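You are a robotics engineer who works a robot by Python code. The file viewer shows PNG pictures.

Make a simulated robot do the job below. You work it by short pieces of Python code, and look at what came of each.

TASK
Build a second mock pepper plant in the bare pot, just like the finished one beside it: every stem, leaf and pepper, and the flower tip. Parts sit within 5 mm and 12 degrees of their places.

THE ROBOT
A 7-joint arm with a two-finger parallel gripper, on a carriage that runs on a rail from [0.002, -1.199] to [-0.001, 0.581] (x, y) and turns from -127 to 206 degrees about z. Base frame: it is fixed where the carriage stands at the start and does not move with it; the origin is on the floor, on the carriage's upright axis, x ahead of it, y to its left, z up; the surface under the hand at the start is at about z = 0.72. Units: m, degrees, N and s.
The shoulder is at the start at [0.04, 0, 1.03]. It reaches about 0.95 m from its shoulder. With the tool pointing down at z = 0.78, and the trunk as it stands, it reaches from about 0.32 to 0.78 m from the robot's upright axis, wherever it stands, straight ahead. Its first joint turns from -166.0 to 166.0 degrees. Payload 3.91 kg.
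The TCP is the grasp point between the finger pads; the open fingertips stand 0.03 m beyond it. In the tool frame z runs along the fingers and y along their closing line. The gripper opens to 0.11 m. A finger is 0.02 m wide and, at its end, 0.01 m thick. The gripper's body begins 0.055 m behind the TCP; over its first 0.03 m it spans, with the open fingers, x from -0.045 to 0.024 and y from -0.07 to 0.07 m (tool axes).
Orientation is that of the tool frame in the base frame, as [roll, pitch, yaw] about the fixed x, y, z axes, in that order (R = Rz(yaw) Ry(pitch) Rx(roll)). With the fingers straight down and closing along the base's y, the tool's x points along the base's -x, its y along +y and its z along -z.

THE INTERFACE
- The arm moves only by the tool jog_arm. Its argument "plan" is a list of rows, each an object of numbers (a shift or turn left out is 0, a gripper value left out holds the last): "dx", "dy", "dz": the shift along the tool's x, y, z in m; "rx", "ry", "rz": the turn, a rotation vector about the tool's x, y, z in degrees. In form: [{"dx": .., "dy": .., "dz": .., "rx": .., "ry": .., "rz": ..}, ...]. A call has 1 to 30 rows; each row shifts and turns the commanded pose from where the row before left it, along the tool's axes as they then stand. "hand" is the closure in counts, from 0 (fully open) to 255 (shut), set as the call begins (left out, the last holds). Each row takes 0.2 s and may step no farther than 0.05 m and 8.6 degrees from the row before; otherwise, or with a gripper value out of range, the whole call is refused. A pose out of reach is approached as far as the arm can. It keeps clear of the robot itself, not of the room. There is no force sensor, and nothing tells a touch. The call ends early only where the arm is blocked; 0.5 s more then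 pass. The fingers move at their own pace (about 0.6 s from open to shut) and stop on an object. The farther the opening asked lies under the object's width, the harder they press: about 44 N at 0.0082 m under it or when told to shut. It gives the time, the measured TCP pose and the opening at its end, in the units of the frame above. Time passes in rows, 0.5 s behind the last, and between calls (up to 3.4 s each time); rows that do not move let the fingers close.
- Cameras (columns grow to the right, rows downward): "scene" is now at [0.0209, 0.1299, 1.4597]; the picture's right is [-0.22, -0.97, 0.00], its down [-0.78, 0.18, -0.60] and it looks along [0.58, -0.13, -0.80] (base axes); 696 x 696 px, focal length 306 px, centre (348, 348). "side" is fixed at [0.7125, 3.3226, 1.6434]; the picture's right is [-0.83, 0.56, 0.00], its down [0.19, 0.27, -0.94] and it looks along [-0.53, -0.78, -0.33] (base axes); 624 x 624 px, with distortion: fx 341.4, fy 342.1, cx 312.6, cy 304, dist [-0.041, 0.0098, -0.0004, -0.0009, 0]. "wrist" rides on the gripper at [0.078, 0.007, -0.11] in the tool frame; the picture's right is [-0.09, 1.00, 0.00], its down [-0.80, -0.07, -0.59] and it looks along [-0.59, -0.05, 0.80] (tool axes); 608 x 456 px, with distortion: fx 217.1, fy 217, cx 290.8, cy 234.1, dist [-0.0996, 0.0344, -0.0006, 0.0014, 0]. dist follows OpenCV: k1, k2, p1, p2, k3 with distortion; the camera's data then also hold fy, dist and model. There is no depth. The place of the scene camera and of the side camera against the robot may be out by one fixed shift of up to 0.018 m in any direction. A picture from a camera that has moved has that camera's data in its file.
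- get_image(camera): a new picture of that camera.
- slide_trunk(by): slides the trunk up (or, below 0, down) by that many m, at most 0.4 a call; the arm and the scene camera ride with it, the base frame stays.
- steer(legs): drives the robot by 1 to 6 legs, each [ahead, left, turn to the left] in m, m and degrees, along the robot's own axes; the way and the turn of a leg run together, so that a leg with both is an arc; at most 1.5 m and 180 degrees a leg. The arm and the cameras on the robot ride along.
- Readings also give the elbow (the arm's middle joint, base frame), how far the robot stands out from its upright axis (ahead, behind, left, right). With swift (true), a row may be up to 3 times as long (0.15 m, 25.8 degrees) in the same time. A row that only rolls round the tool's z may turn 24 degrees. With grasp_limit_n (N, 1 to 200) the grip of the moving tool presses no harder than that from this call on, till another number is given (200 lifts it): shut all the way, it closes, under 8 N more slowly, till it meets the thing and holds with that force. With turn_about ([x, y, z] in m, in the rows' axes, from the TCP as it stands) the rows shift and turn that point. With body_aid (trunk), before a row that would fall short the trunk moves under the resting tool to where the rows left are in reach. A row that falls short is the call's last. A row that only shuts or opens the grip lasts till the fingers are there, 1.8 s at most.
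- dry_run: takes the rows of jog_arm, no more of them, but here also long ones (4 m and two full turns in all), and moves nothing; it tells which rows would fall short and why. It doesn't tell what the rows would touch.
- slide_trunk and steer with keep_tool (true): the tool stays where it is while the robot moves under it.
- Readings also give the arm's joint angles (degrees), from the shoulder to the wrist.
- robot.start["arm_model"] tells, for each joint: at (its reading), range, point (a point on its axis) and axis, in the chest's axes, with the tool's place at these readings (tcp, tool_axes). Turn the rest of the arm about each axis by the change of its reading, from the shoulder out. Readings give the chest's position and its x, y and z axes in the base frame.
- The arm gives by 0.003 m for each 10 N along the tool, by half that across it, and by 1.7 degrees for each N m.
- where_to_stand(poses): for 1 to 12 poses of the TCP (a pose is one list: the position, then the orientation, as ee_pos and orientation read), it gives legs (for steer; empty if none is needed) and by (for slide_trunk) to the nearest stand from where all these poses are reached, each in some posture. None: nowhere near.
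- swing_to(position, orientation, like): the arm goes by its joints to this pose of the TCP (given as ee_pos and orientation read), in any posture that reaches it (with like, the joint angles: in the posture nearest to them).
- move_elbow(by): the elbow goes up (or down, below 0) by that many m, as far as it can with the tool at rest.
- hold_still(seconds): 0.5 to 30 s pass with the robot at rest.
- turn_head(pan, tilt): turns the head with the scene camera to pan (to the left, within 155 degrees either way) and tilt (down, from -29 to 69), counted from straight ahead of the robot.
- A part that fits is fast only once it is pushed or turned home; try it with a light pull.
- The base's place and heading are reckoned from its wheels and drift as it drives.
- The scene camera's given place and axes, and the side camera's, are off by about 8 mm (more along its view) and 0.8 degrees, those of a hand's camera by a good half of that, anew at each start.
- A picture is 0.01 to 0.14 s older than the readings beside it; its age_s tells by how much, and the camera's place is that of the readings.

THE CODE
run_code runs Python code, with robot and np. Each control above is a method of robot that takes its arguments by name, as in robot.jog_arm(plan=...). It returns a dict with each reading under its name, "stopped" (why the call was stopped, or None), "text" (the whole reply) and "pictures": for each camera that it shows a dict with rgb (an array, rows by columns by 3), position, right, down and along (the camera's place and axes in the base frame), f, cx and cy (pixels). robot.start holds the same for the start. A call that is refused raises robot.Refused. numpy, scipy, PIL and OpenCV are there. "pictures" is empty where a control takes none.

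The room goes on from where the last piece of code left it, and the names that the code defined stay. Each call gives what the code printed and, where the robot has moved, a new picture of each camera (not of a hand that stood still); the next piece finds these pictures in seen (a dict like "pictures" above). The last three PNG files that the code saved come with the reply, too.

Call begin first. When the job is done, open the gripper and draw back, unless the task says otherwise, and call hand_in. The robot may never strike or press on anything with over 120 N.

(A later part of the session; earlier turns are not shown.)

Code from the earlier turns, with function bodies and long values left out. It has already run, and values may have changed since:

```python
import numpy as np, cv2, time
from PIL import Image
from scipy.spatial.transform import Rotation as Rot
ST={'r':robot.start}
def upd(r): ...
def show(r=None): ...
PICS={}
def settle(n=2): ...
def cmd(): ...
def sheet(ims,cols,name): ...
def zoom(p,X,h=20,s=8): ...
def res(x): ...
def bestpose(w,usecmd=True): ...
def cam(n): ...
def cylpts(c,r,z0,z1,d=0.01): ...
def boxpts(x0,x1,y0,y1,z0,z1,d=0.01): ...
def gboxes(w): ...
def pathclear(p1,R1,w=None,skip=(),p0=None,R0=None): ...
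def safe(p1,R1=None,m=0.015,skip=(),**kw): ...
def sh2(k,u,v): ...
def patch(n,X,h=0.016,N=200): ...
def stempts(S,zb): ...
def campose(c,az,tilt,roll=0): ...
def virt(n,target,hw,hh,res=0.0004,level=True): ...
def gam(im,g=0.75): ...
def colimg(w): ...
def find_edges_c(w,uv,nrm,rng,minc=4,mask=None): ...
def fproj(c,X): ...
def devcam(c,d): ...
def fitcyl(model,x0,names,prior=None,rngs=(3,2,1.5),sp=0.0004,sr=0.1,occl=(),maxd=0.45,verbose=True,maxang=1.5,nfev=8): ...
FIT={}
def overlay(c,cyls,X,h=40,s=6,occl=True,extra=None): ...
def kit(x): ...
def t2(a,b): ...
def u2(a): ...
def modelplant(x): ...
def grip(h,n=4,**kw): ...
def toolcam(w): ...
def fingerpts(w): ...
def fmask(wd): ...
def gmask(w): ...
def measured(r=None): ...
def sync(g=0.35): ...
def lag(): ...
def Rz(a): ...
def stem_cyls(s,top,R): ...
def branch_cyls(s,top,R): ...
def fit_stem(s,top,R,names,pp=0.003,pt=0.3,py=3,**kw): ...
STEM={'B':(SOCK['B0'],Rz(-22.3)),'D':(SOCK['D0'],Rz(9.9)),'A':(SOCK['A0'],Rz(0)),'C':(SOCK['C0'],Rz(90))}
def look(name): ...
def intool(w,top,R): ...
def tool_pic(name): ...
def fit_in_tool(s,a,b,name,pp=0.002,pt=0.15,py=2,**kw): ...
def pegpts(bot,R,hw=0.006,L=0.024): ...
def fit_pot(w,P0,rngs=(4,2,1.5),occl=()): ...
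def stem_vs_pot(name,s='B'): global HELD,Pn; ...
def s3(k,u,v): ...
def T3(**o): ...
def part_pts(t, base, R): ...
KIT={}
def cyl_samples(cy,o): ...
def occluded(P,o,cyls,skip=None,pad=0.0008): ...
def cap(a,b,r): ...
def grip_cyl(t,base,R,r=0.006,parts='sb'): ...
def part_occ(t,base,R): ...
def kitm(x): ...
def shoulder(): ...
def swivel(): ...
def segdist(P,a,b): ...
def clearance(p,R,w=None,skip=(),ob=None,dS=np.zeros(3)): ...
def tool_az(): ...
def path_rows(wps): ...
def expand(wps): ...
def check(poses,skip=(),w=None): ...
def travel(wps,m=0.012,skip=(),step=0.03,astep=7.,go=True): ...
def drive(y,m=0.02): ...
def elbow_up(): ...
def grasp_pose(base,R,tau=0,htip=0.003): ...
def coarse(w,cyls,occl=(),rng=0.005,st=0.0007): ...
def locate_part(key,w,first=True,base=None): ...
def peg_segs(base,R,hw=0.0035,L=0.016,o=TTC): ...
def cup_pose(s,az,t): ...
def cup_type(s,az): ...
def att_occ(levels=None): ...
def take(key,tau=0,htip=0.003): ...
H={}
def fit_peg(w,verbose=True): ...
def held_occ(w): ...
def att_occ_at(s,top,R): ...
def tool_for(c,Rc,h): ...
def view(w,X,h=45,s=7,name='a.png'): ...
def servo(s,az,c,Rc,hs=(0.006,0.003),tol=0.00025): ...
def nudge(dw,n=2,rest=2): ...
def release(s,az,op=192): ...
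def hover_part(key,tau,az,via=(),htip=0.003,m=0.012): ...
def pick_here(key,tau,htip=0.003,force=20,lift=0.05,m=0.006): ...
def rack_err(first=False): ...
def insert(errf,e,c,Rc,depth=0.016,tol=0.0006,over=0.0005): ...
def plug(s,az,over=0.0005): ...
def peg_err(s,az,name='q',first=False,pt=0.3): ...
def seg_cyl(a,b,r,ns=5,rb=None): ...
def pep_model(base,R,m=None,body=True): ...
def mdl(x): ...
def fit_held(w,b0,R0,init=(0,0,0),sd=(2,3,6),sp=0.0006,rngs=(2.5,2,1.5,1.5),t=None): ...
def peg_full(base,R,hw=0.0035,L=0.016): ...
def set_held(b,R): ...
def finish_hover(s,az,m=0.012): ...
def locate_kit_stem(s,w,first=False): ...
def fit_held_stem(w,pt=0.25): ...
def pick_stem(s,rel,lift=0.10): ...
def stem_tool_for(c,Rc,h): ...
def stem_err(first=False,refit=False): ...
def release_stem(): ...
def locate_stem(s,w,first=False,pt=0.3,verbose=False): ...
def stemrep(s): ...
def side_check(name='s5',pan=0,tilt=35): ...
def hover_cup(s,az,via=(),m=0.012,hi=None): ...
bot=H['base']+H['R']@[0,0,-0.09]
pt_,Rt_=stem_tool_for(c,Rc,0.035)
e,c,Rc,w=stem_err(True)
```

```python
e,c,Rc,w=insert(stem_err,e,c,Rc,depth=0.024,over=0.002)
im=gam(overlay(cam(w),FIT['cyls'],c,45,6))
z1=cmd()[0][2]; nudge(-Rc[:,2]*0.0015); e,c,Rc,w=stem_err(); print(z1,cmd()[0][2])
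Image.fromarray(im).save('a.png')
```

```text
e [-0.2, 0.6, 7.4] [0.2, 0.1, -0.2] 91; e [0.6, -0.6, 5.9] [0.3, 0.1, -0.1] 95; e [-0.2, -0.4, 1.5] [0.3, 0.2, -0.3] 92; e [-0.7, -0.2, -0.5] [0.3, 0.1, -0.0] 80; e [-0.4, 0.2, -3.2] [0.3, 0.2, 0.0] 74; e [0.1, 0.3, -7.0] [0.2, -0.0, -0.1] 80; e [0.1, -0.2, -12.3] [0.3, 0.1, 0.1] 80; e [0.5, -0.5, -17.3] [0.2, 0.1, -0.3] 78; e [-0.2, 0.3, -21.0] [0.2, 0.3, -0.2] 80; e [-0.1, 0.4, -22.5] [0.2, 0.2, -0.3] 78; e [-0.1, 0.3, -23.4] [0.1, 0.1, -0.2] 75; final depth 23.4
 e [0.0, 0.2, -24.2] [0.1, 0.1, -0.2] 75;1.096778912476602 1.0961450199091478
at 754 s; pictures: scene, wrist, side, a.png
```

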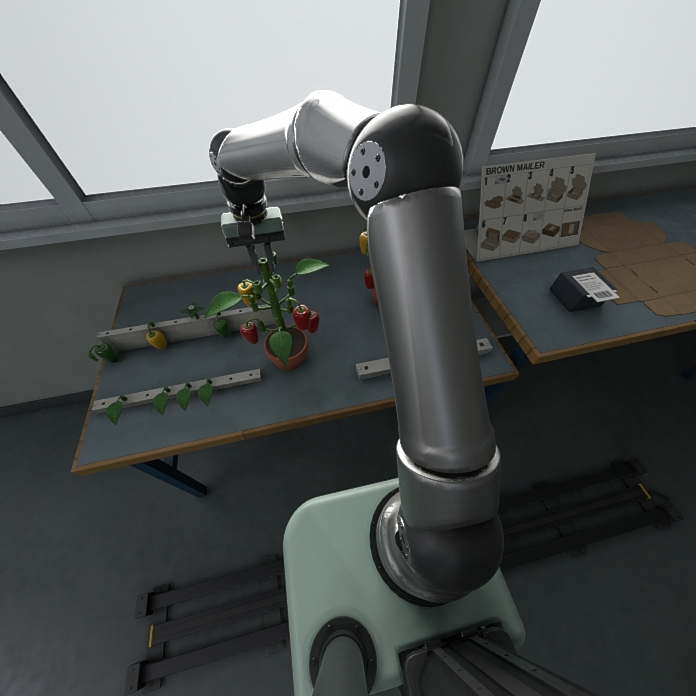

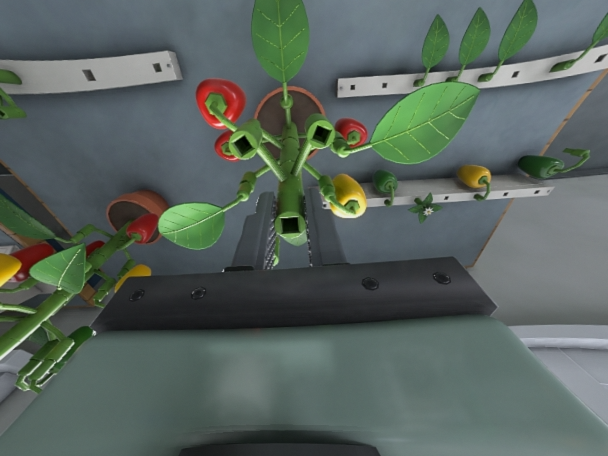

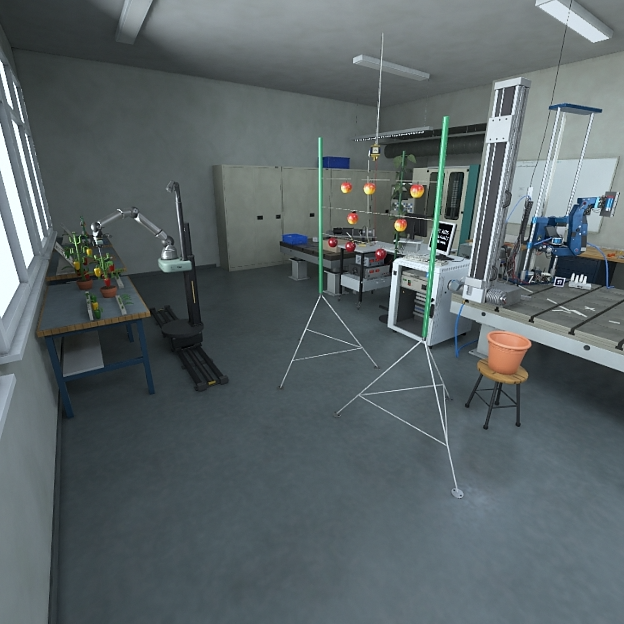

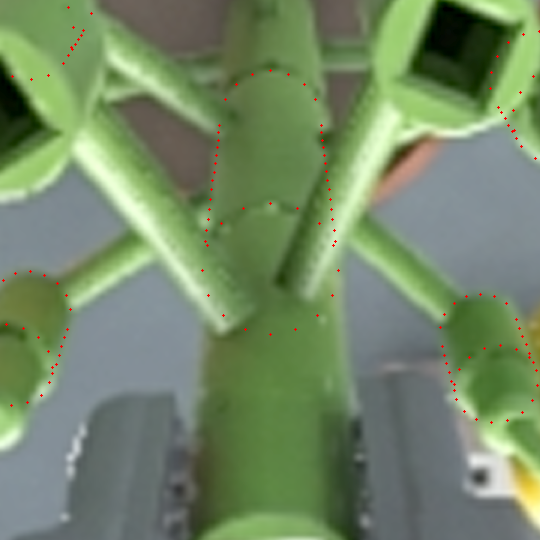

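```python
nudge(Rc[:,2]*0.003); release_stem()
travel([([0.56,0.04,1.20],0,0),([0.36,-0.05,1.20],0,0)]); grip(214); drive(0.40)
hover_part('pep2',5,-179.8,via=[([0.60,0.40,1.08],-179.8,-5),([0.73,0.28,0.97],-179.8,-5)],m=0.008)
ims=pick_here('pep2',5,htip=0.0024,force=25,lift=0.07,m=0.004)
sheet(ims+[gam(zoom(toolcam(PICS['p4']),[-0.008,0,0.025],44,5))],3,'a.png')
```

```text
open 0.0338
A top vs nominal [ 1.1 -0.4  0.1] [-0.21  0.15  0.63]
clear (0.0355, 'stemA', 'fing+') q [22.2, -10.9, 30.6, 118.6, 5.8, 71.2, 4.9] pos [0.3599, -0.0511, 1.2016]
base [-0.0012, 0.3975, -0.5] (0.2013, 'stemA', 'fing+')
clear (0.0157, 'pep3', 'fing-') q [5.7, 71.8, -16.1, 43.4, 18.5, 61.7, 161.2] pos [0.757, 0.2524, 0.8783]
 part pep2 shift [-0.72 -1.03  0.04] own [-0. -0.  0.] n 23
 descent clearance (0.0074, 'pep3', 'fb-')
 part pep2 shift [-0.56 -0.02 -0.1 ] own [ 0.1  -0.06 -0.  ] n 21
 to go [-0.16  1.14 -1.13]
 part pep2 shift [ 0.09 -0.25 -0.34] own [-0.    0.02 -0.  ] n 21
 to go [ 0.67 -0.08 -0.2 ]
 part pep2 shift [ 0.19 -0.24 -0.57] own [ 0.01 -0.01 -0.  ] n 21
 to go [ 0.53  0.01 -0.35]
 width 0.0106
 peg [0.31 0.14] [6, 6, 6]
 held [-0.55  0.14 32.71] width 0.0106
at 788 s; pictures: scene, wrist, side, a.png
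```

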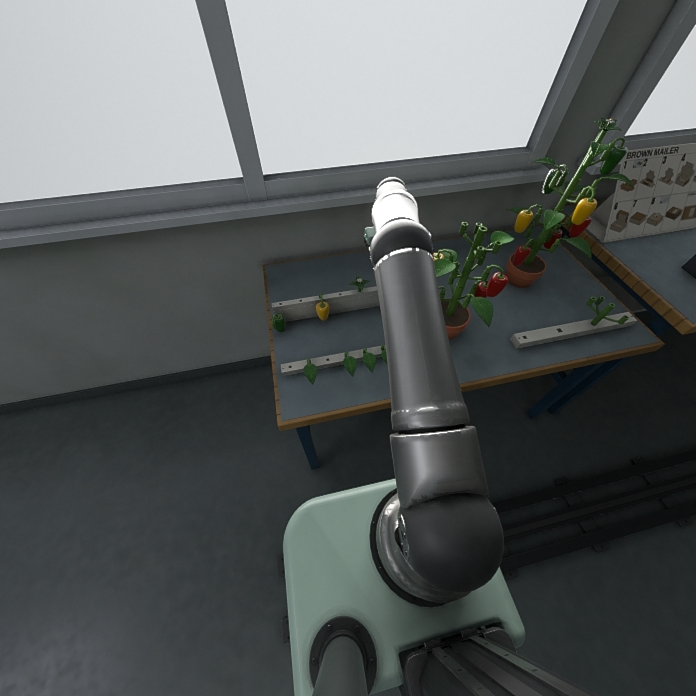

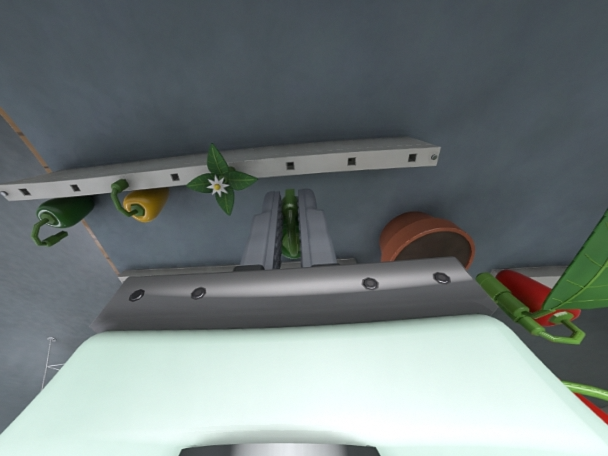

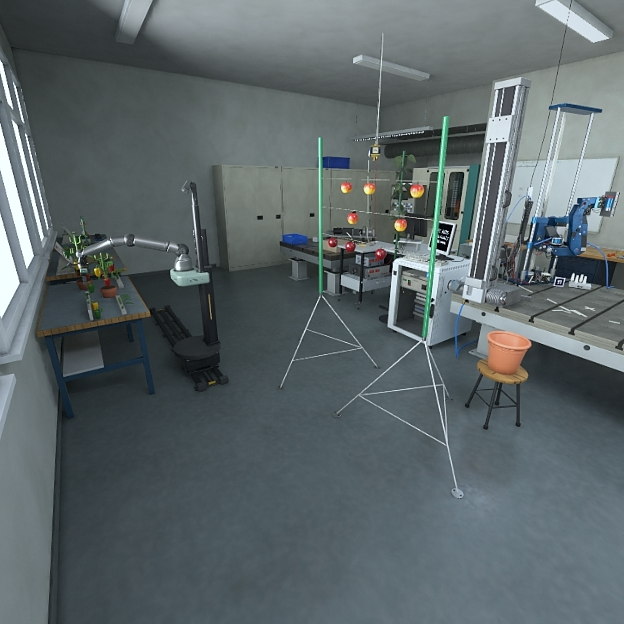

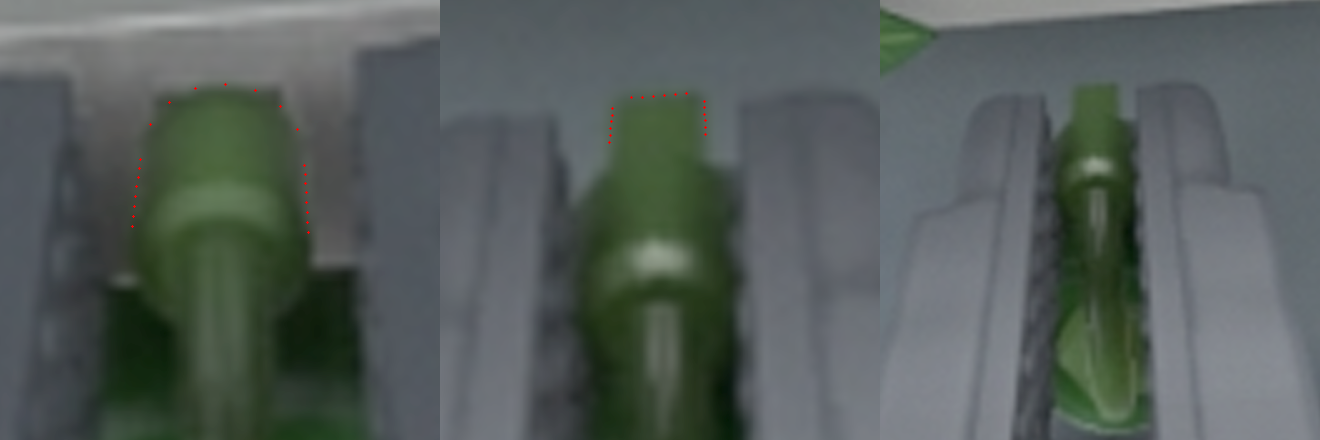

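```python
def drive_keep(y):
    by=ST['r']['robot x, y, heading']; d=y-by[1]; p,R=cmd(); h=np.radians(by[2])
    c=min((clearance(p,R,dS=np.array([0,s,0])) for s in np.linspace(0,d,6)),key=lambda c:c[0])
    if c[0]<0.03: raise RuntimeError(f'drive clearance {c}')
    r=upd(robot.steer(legs=[[float(d*np.sin(h)),float(d*np.cos(h)),0]],keep_tool=True)); settle(2); sync(1.0); print('base',r['robot x, y, heading'],r['stopped'],c)
travel([([0.73,0.28,1.0],-179.8,-5),([0.55,0.36,1.15],-120,-5),([0.54,0.33,1.22],-25,-5)],step=0.018,astep=5)
drive_keep(0.14)
upd(robot.slide_trunk(by=0.03,keep_tool=True)); settle(); sync(1.0); show()
im=hover_cup('A',-25,hi=1.22)
sheet([im]+plug('A',-25),3,'a.png')
```

```text
clear (0.0231, 'pep3', 'held') q [11.7, 19.4, 4.9, 81.7, -0.1, 83.7, 17.4] pos [0.5395, 0.3301, 1.22]
base [0.0027, 0.1334, -0.2] None (0.1398, 'D110', 'held')
t 806.2 pos [0.5394, 0.3224, 1.2198] ori [180.0, -4.9, 155.0] w 0.0106 q [-9.5, 24.2, 14.6, 79.7, -2.3, 80.2, 48.0] base [0.0027, 0.1333, -0.2] chestz 1.1374 stopped None
clear (0.0377, 'stemA', 'held') q [12.1, 40.6, 7.2, 51.9, -3.1, 92.4, 18.1] pos [0.6525, 0.0402, 1.2206]
 peg [ 0.16 -0.27] [6, 6, 6]
 e [0.6, -0.5, 21.0] [0.6, 0.7, 0.3]; e [0.1, -0.8, 7.8] [-0.7, -0.4, -0.3]; e [-0.2, 0.3, 5.5] [-0.4, -0.4, -0.4]; e [0.7, 0.4, 1.4] [-0.7, 0.1, -0.4]; e [-0.3, 0.3, 8.5] [-0.6, -0.4, -0.3]; e [-0.3, 0.4, 5.8] [-0.5, -0.4, -0.3]; e [0.9, -0.5, 1.9] [-0.6, -0.6, -0.3]; e [-0.1, -0.1, 7.4] [-0.4, -0.3, -0.3]; e [-0.2, -0.2, 5.1] [-0.6, -0.4, -0.3]; e [-0.2, -0.3, 1.8] [-0.6, -0.4, -0.3]; e [-0.2, -0.3, -0.8] [-0.8, -0.4, -0.4]; e [-0.2, -0.4, -3.9] [-0.7, -0.3, -0.5]; e [-0.1, -0.2, -7.8] [-0.4, -0.8, -0.5]; e [-0.3, -0.4, -12.7] [-0.4, -0.8, -0.5]; e [-0.3, -0.4, -14.1] [-0.0, -1.0, -0.3]; e [-0.3, -0.3, -15.1] [-0.1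, -1.4, -0.3]; final depth 15.1
open 0.0267
stem now [ 3.5 -1.1  1. ] [0.11 0.9  0.64]
at 830 s; pictures: scene, wrist, side, a.png
```

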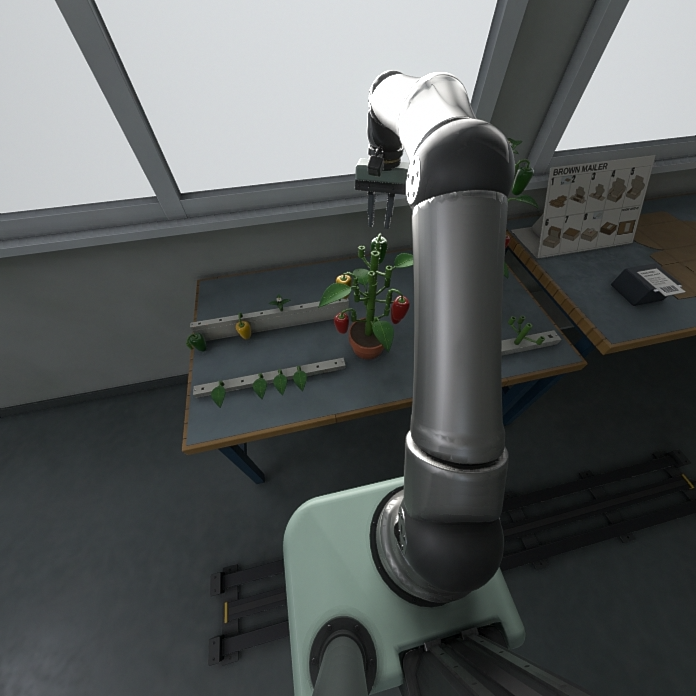

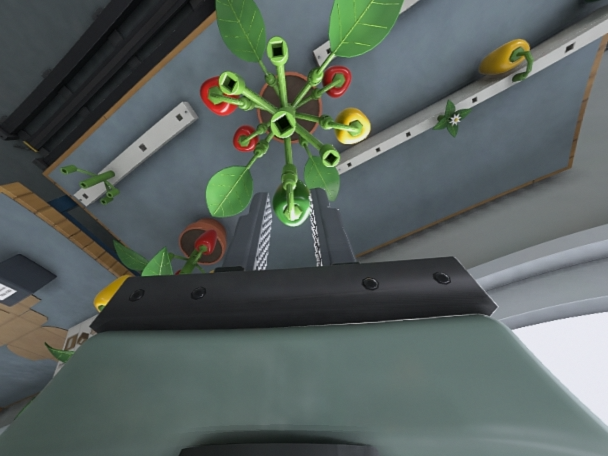

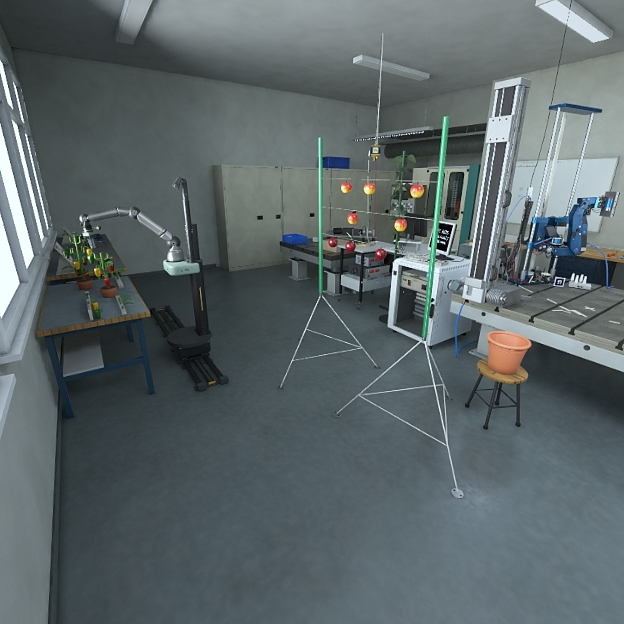

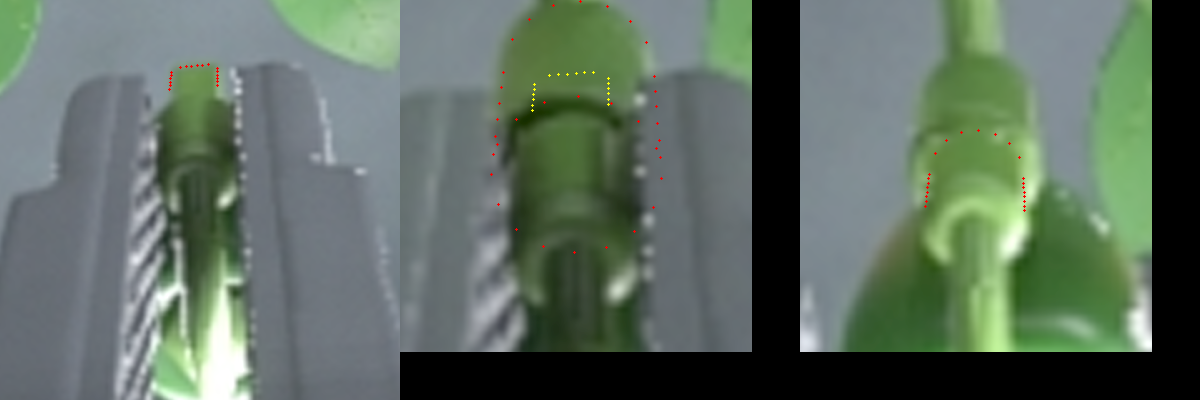

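```python
travel([([0.64,0.05,1.21],-25,-5),([0.55,0.30,1.21],60,-5)]); grip(200); drive(0.30)
hover_part('pep5',5,180.2,via=[([0.62,0.45,1.05],180.2,-5),([0.73,0.45,0.97],180.2,-5)])
ims=pick_here('pep5',5,htip=0.0024,force=25,lift=0.07)
sheet(ims+[gam(zoom(toolcam(PICS['p4']),[-0.008,0,0.025],44,5))],3,'b.png')
if abs(H['base'][0])<0.0012:
    travel([([0.73,0.45,1.0],180.2,-5),([0.52,0.36,1.22],130,-5)],step=0.018,astep=5)
    drive_keep(0.02)
    im=hover_cup('A',155,hi=1.22)
    sheet([im]+plug('A',155),3,'a.png')
```

```text
clear (0.0486, 'A335', 'fing-') q [-0.8, 26.5, 27.7, 80.3, -15.2, 80.5, -31.0] pos [0.5493, 0.3004, 1.2102]
base [-0.0008, 0.3044, -0.5] (0.342, 'stemA', 'arm')
clear (0.0475, 'prack', 'fing-') q [0.4, 78.3, 38.8, 42.4, -43.5, 64.0, -153.1] pos [0.7565, 0.4515, 0.8787]
 part pep5 shift [-0.16 -0.52  0.09] own [-0. -0.  0.] n 23
 descent clearance (0.0558, 'pep3', 'body')
 part pep5 shift [-0.26 -1.12  0.19] own [ 0.03  0.02 -0.  ] n 23
 to go [ 0.48  1.45 -2.47]
 part pep5 shift [-0.31 -1.07  1.08] own [ 0.09  0.07 -0.  ] n 20
 to go [ 0.08 -0.31  1.51]
 part pep5 shift [-0.25 -0.93  0.83] own [ 0.22 -0.04 -0.  ] n 21
 to go [ 0.12 -0.34  0.82]
 width 0.0106
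 peg [-0.26  0.05] [6, 6, 6]
 held [ 0.12  0.05 31.6 ] width 0.0106
clear (0.0423, 'prack', 'held') q [28.0, 17.1, 45.6, 95.7, -17.9, 70.9, -109.0] pos [0.521, 0.3586, 1.2186]
base [-0.0006, 0.0191, -0.5] None (0.368, 'stemA', 'arm')
clear (0.0461, 'stemA', 'held') q [28.5, 24.0, 50.1, 88.5, -22.8, 72.9, -130.6] pos [0.56, 0.0837, 1.2224]
 peg [-0.07 -0.06] [6, 6, 6]
 e [0.6, 1.5, 20.4] [0.1, 0.2, -0.3]; e [-0.3, -0.4, 8.8] [-0.7, 0.1, 0.2]; e [0.2, 0.5, 5.1] [-0.7, 0.2, 0.2]; e [0.2, -0.3, 1.7] [-0.8, 0.0, 0.2]; e [0.2, -0.2, -1.6] [-0.8, 0.2, 0.2]; e [-0.1, -0.2, -3.7] [-0.8, 0.4, 0.2]; e [-0.2, -0.3, -8.2] [-0.5, 0.5, 0.1]; e [-0.3, -0.3, -12.1] [-0.5, -0.0, 0.0]; e [-0.3, -0.3, -14.3] [-0.7, -0.3, -0.0]; e [-0.4, -0.3, -14.8] [-0.7, -0.5, 0.1]; final depth 14.8
open 0.0269
stem now [ 0.9 -1.6  0.7] [ 0.04 -0.11  0.68]
at 889 s; pictures: scene, wrist, side, b.png, a.png
```

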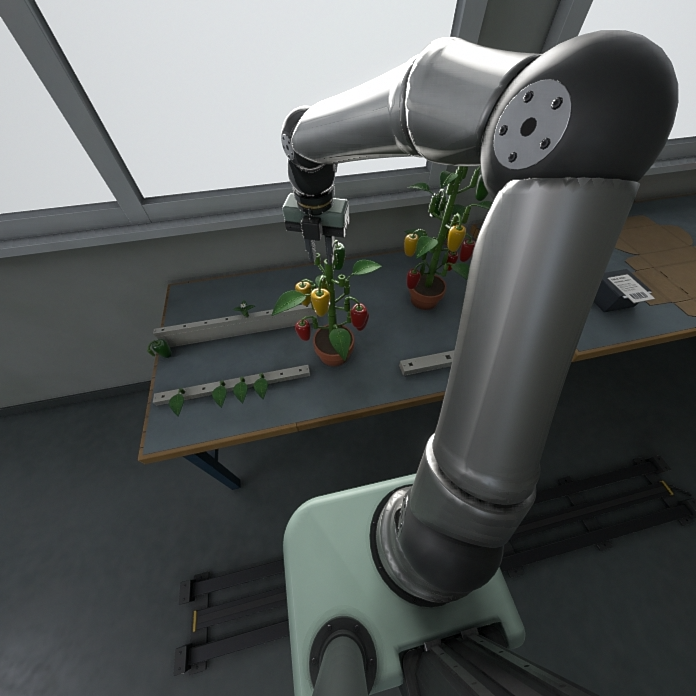

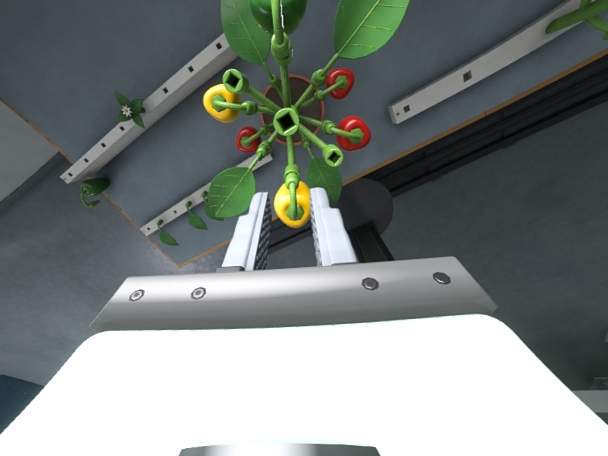

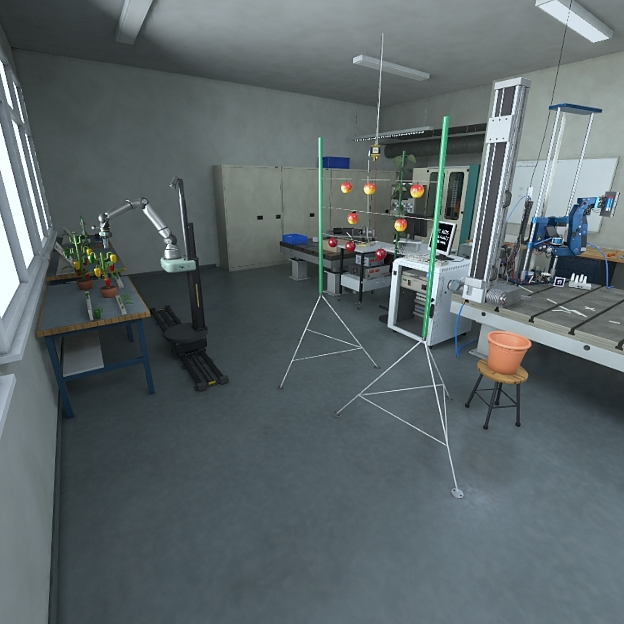

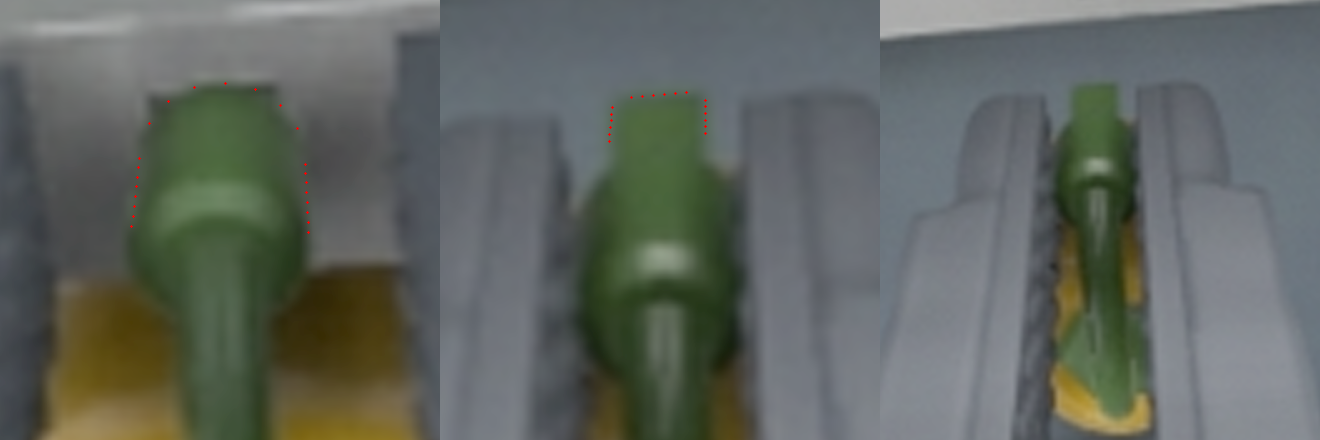

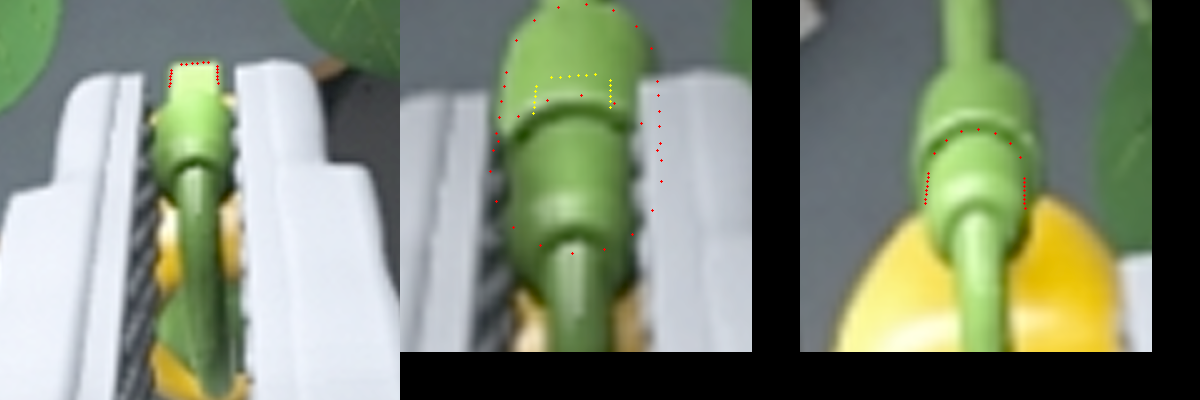

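```python
travel([([0.55,0.09,1.21],155,-5),([0.50,0.25,1.21],0,0)]); grip(196); drive(0.48)
travel([([0.52,0.50,1.05],-150,0)])
hover_part('leaf3',0,-179.8,via=[([0.54,0.40,0.90],-179.8,0)])
ims=pick_here('leaf3',0); sheet(ims,2,'b.png')
travel([([0.54,0.41,0.90],-179.8,0),([0.52,0.41,1.21],-155,0)],step=0.02,astep=5)
drive_keep(0.28)
im=hover_cup('A',-155,hi=1.21)
sheet([im]+plug('A',-155),3,'a.png')
```

```text
clear (0.0457, 'A155', 'fing+') q [-9.9, 20.6, 22.7, 87.8, -8.3, 73.6, 33.3] pos [0.501, 0.2523, 1.2106]
base [-0.0016, 0.478, -0.4] (0.1529, 'A155', 'fing-')
clear (0.3196, 'D110', 'arm') q [-12.6, 24.7, -11.5, 108.2, 6.5, 47.7, 147.3] pos [0.5189, 0.4992, 1.0493]
clear (0.0321, 'leaf2', 'fing+') q [5.1, 54.8, -10.5, 99.6, 19.1, 27.2, 151.0] pos [0.5479, 0.354, 0.8202]
 part leaf3 shift [-0.38 -0.8  -0.56] own [ 0.38 -0.11 -0.  ] n 23
 descent clearance (0.0219, 'leaf2', 'fb+')
 part leaf3 shift [-0.82 -0.69 -0.55] own [ 0.08 -0.07 -0.  ] n 22
 to go [-0.74  0.21 -1.16]
 part leaf3 shift [-0.37 -1.1  -1.01] own [ 0.19 -0.12 -0.  ] n 23
 to go [ 0.41 -0.04 -1.  ]
 part leaf3 shift [-0.25 -1.14 -0.58] own [ 0.12 -0.13 -0.  ] n 22
 to go [ 0.33 -0.05  0.47]
 width 0.0108
 peg [-1.08  0.12] [6, 6, 6]
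 held [ 1.08  0.12 32.53] width 0.0108
clear (0.0476, 'leaf4', 'held') q [-9.6, 15.6, -20.9, 94.6, 5.7, 70.8, 142.1] pos [0.5208, 0.4091, 1.208]
base [0.0019, 0.2764, -0.5] None (0.3823, 'A155', 'arm')
clear (0.0557, 'A155', 'held') q [8.8, 29.5, -24.0, 74.6, 11.8, 78.2, 122.2] pos [0.5575, 0.0367, 1.2122]
 peg [-0.3   0.02] [6, 6, 6]
 e [0.2, -1.1, 21.3] [-0.1, 0.4, 0.2]; e [-1.0, 0.3, 7.1] [0.1, -0.1, 0.2]; e [-0.0, 0.5, 4.5] [-0.0, -0.1, 0.2]; e [0.1, 0.5, 2.7] [-0.1, -0.1, 0.2]; e [0.1, 0.5, -2.1] [-0.1, -0.2, 0.2]; e [0.7, -0.5, -5.4] [0.1, 0.4, 0.2]; e [0.7, -0.2, -9.5] [0.1, 0.0, 0.1]; e [0.7, -0.3, -13.8] [0.1, -0.3, -0.4]; e [0.8, -0.3, -15.6] [0.1, -0.5, -0.2]; e [0.8, -0.3, -17.1] [0.2, -0.7, -0.2]; final depth 17.1
open 0.0268
stem now [-0.3 -0.5  1. ] [-0.01 -0.19  0.82]
at 949 s; pictures: scene, wrist, side, b.png, a.png
```

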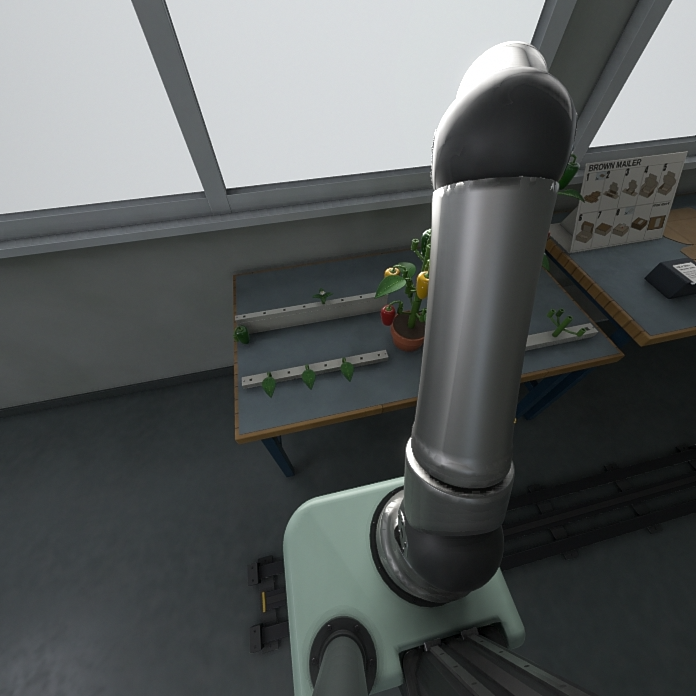

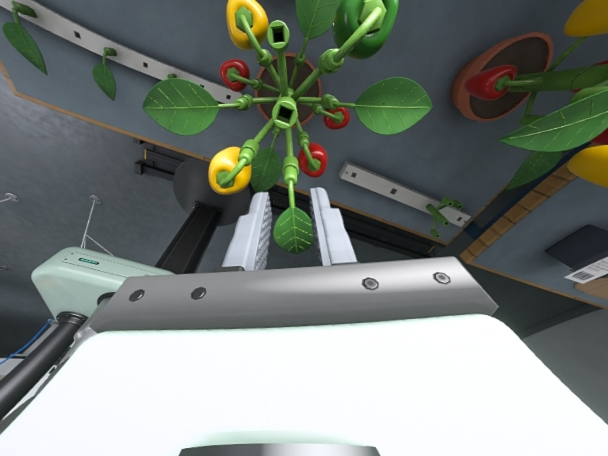

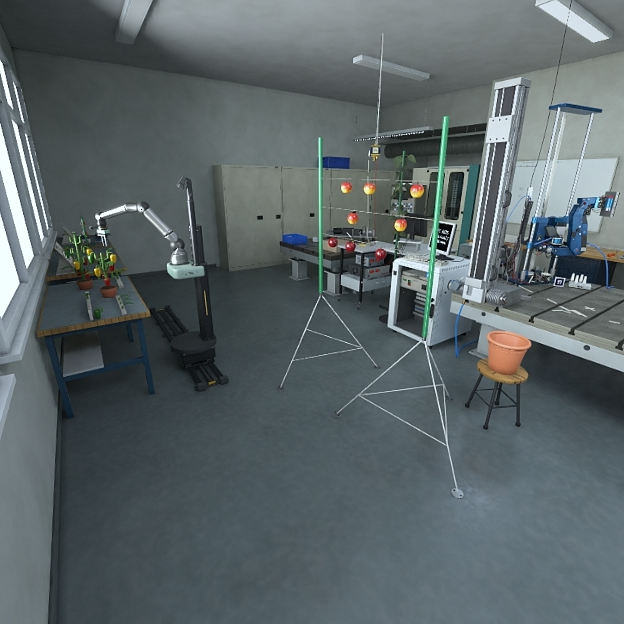

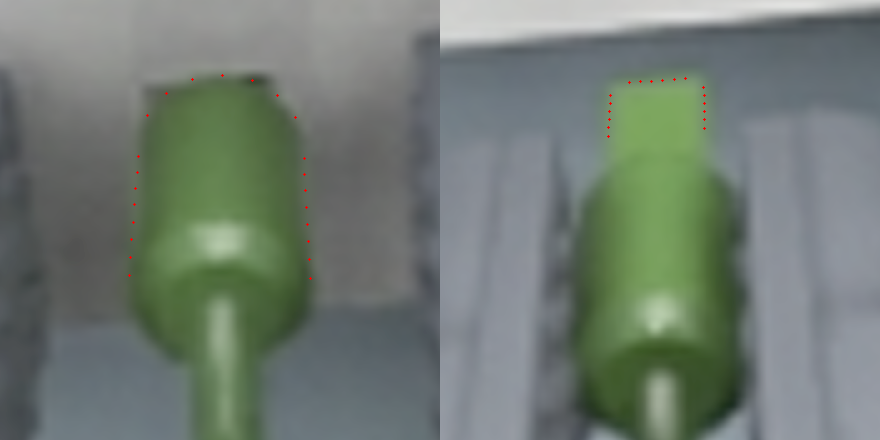

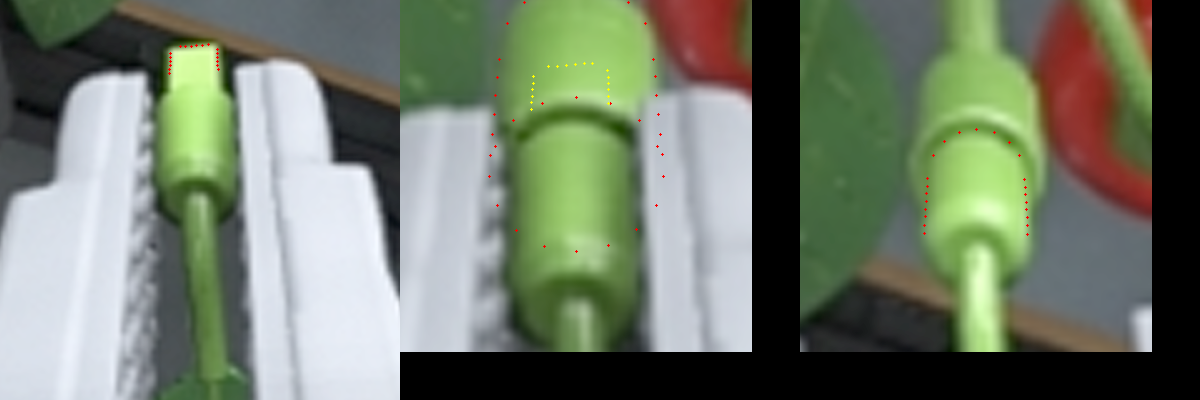

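```python
travel([([0.55,0.05,1.21],-155,0),([0.50,0.30,1.21],-150,0)]); grip(196); drive(0.48)
upd(robot.slide_trunk(by=-0.09)); settle(); sync(1.0)
d=KIT['leaf2']; pg,Rg=grasp_pose(d['base'],d['R'],10)
travel([([0.53,0.45,0.95],-179.8,-10),(pg+[0,0.06,0.05],-179.8,-10)])
print(pathclear(pg+[0,0,0.05],Rg,skip=('leaf2',)),clearance(pg,Rg,skip=('leaf2','lrack')),clearance(pg+[0,0,0.05],Rg,skip=('leaf2','lrack')))
travel([(pg+[0,0,0.045],-179.8,-10)],skip=('leaf2',),step=0.01)
```

```text
clear (0.0474, 'A205', 'fing+') q [-18.5, 11.6, -17.9, 99.2, 4.1, 69.6, 149.1] pos [0.5014, 0.2985, 1.2094]
base [-0.0008, 0.4843, -0.8] (0.3131, 'A155', 'arm')
clear (0.0327, 'leaf4', 'fing-') q [5.0, 40.4, -11.9, 109.8, 26.8, 22.8, 141.7] pos [0.5448, 0.3558, 0.8228]
(0.0268, 'D110', 'wrist') (0.0247, 'table', 'fing-') (0.0268, 'D110', 'wrist')
clear (0.0268, 'D110', 'wrist') q [13.8, 42.5, -9.6, 105.8, 24.8, 24.7, 136.5] pos [0.5448, 0.2947, 0.8183]
at 964 s; pictures: scene, wrist, side
```

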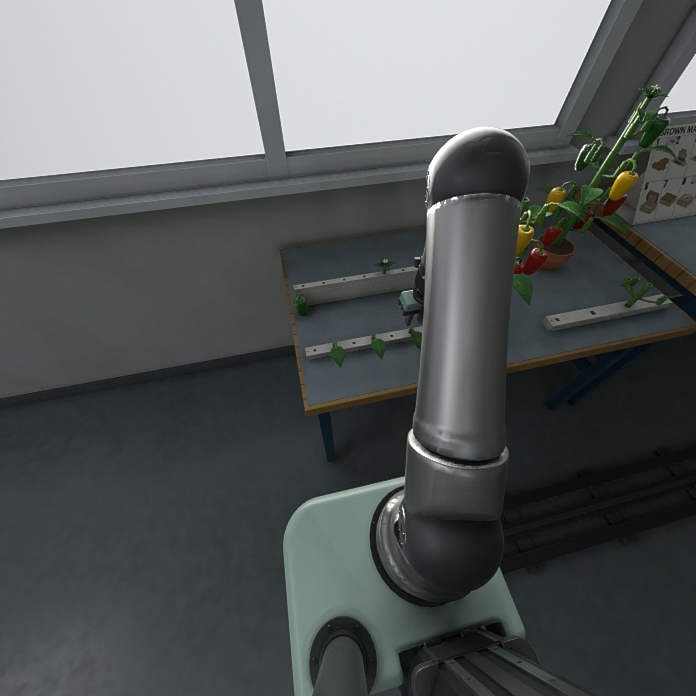

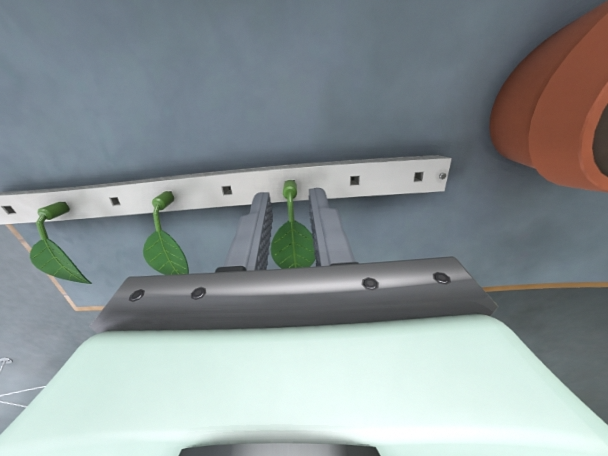

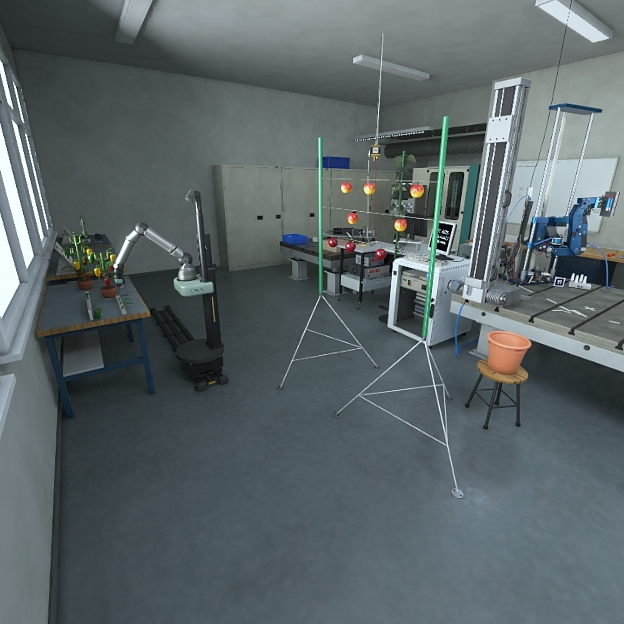

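```python
ims=pick_here('leaf2',10,lift=0.022); sheet(ims,2,'b.png')
p=cmd()[0]
travel([(p+[0,0.06,0.005],-179.8,-10),([0.53,0.42,0.92],-179.8,-10),([0.50,0.42,1.10],-100,-10),([0.52,0.36,1.20],25,-10)],step=0.02,astep=5)
upd(robot.slide_trunk(by=0.09,keep_tool=True)); settle(); sync(1.0)
drive_keep(0.15)
im=hover_cup('A',25,hi=1.20)
sheet([im]+plug('A',25),3,'a.png')
```

```text
part leaf2 shift [-0.45  0.16 -0.12] own [ 0.33 -0.04 -0.  ] n 23
 descent clearance (0.0247, 'table', 'fing-')
 part leaf2 shift [-1.18 -0.42 -0.56] own [ 0.43  0.03 -0.  ] n 22
 to go [-1.55 -0.03 -3.25]
 part leaf2 shift [-1.11 -0.56 -0.8 ] own [ 0.42 -0.03 -0.  ] n 23
 to go [ 0.69 -0.53 -0.78]
 part leaf2 shift [-1.2  -0.65 -0.68] own [ 0.18 -0.03 -0.  ] n 22
 to go [-0.5   0.14  0.49]
 width 0.0108
 peg [-1.26  0.03] [6, 6, 6]
 held [ 0.8   0.03 32.69] width 0.0107
clear (0.0271, 'lrack', 'held') q [17.1, 19.7, 8.2, 75.2, -8.5, 93.6, -34.7] pos [0.5201, 0.3604, 1.2002]
base [0.0017, 0.1411, -0.9] None (0.2052, 'D110', 'held')
clear (0.0642, 'A335', 'held') q [8.3, 43.0, 11.8, 52.1, -12.4, 94.7, -24.9] pos [0.6546, 0.0835, 1.1985]
 peg [ 1.25 -0.09] [6, 6, 6]
Traceback (most recent call last):
  File "code91", line 7, in <module>
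    im=hover_cup('A',25,hi=1.20)
  File "code82", line 8, in hover_cup
    if abs((b1-b0)[0])>0.0006 or abs((b1-b0)[1])>0.0011: Image.fromarray(im).save('a.png'); raise RuntimeError('part moved in the fingers')
                                                                                            ^^^^^^^^^^^^^^^^^^^^^^^^^^^^^^^^^^^^^^^^^^^^^^^
RuntimeError: part moved in the fingers
at 1001 s; pictures: scene, wrist, side, b.png, a.png
```

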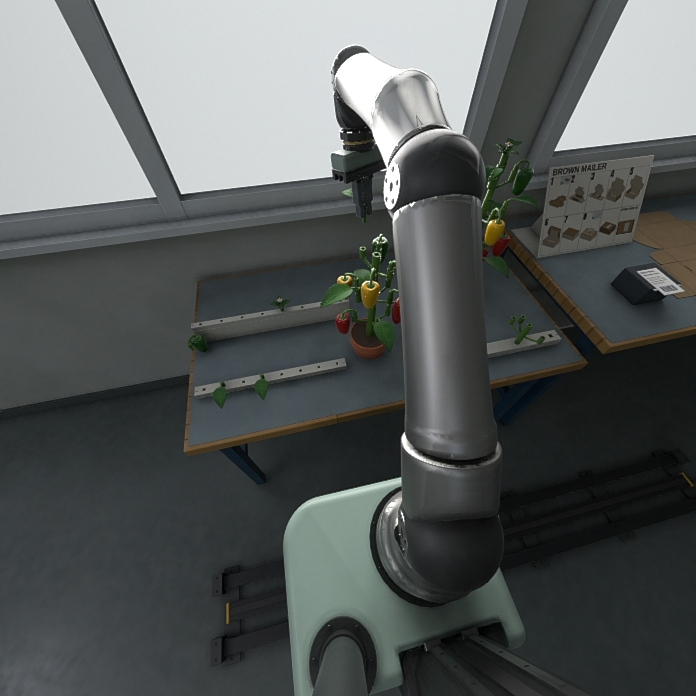

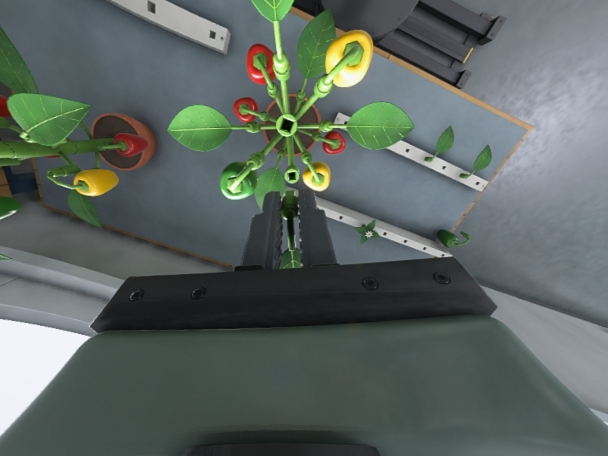

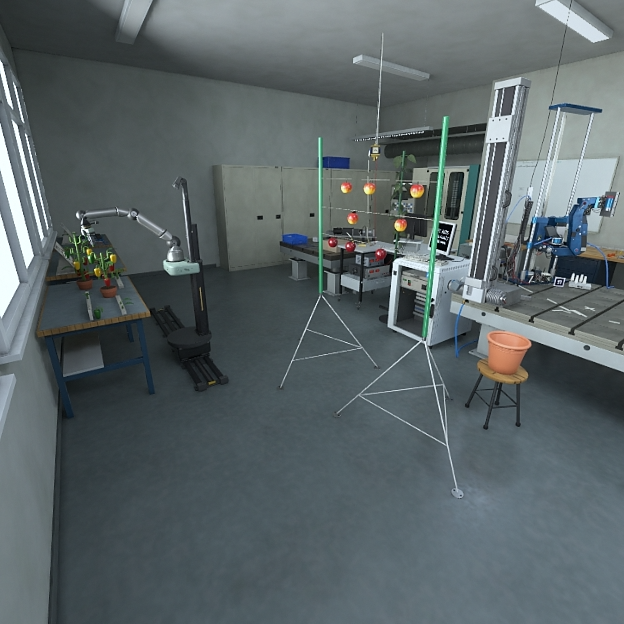

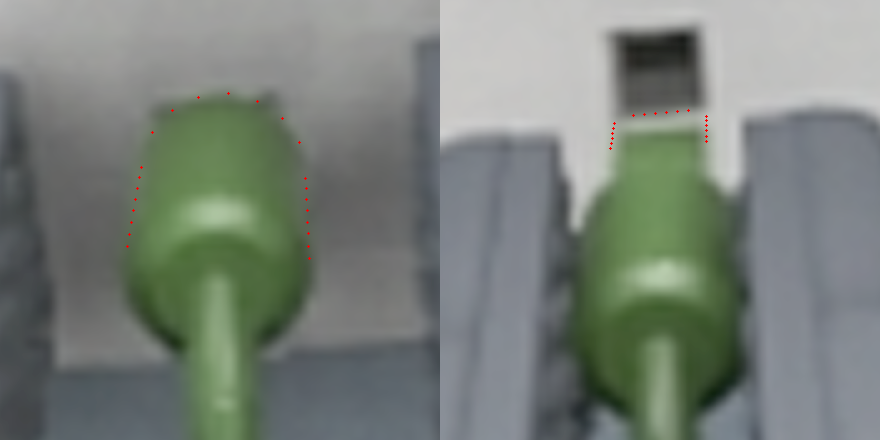

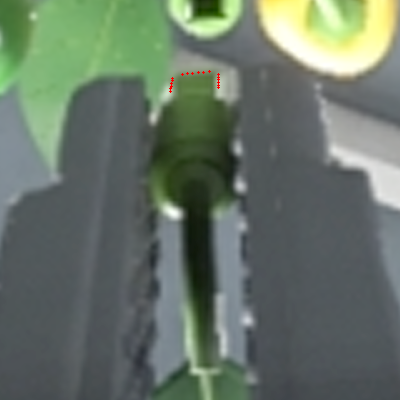

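```python
H['base']=fit_peg(PICS['h1']); print(H['base'])
finish_hover('A',25)
sheet(plug('A',25),3,'a.png')
```

```text
peg [ 1.25 -0.09] [6, 6, 6]
[-0.0004 -0.0001  0.0325]
 e [0.0, -0.5, 22.6] [0.3, -0.0, -0.2]; e [0.0, -0.6, 6.6] [0.3, -0.0, -0.2]; e [-0.6, 0.2, 5.0] [0.3, 0.0, -0.2]; e [0.1, -0.4, 2.7] [0.2, -0.3, -0.1]; e [-0.6, 0.4, -1.6] [0.2, -0.2, -0.2]; e [-0.1, 0.3, -4.1] [0.3, -0.1, -0.2]; e [0.1, 0.0, -8.0] [0.3, -0.3, -1.1]; e [0.2, -0.1, -12.3] [0.3, -0.5, -1.0]; e [0.3, -0.5, -14.6] [0.3, -0.6, 0.1]; e [0.2, 0.2, -16.5] [0.3, -0.3, -0.2]; final depth 16.5
open 0.0268
stem now [2.  0.5 1.5] [-0.1  -0.11  0.7 ]
at 1015 s; pictures: scene, wrist, side, a.png
```

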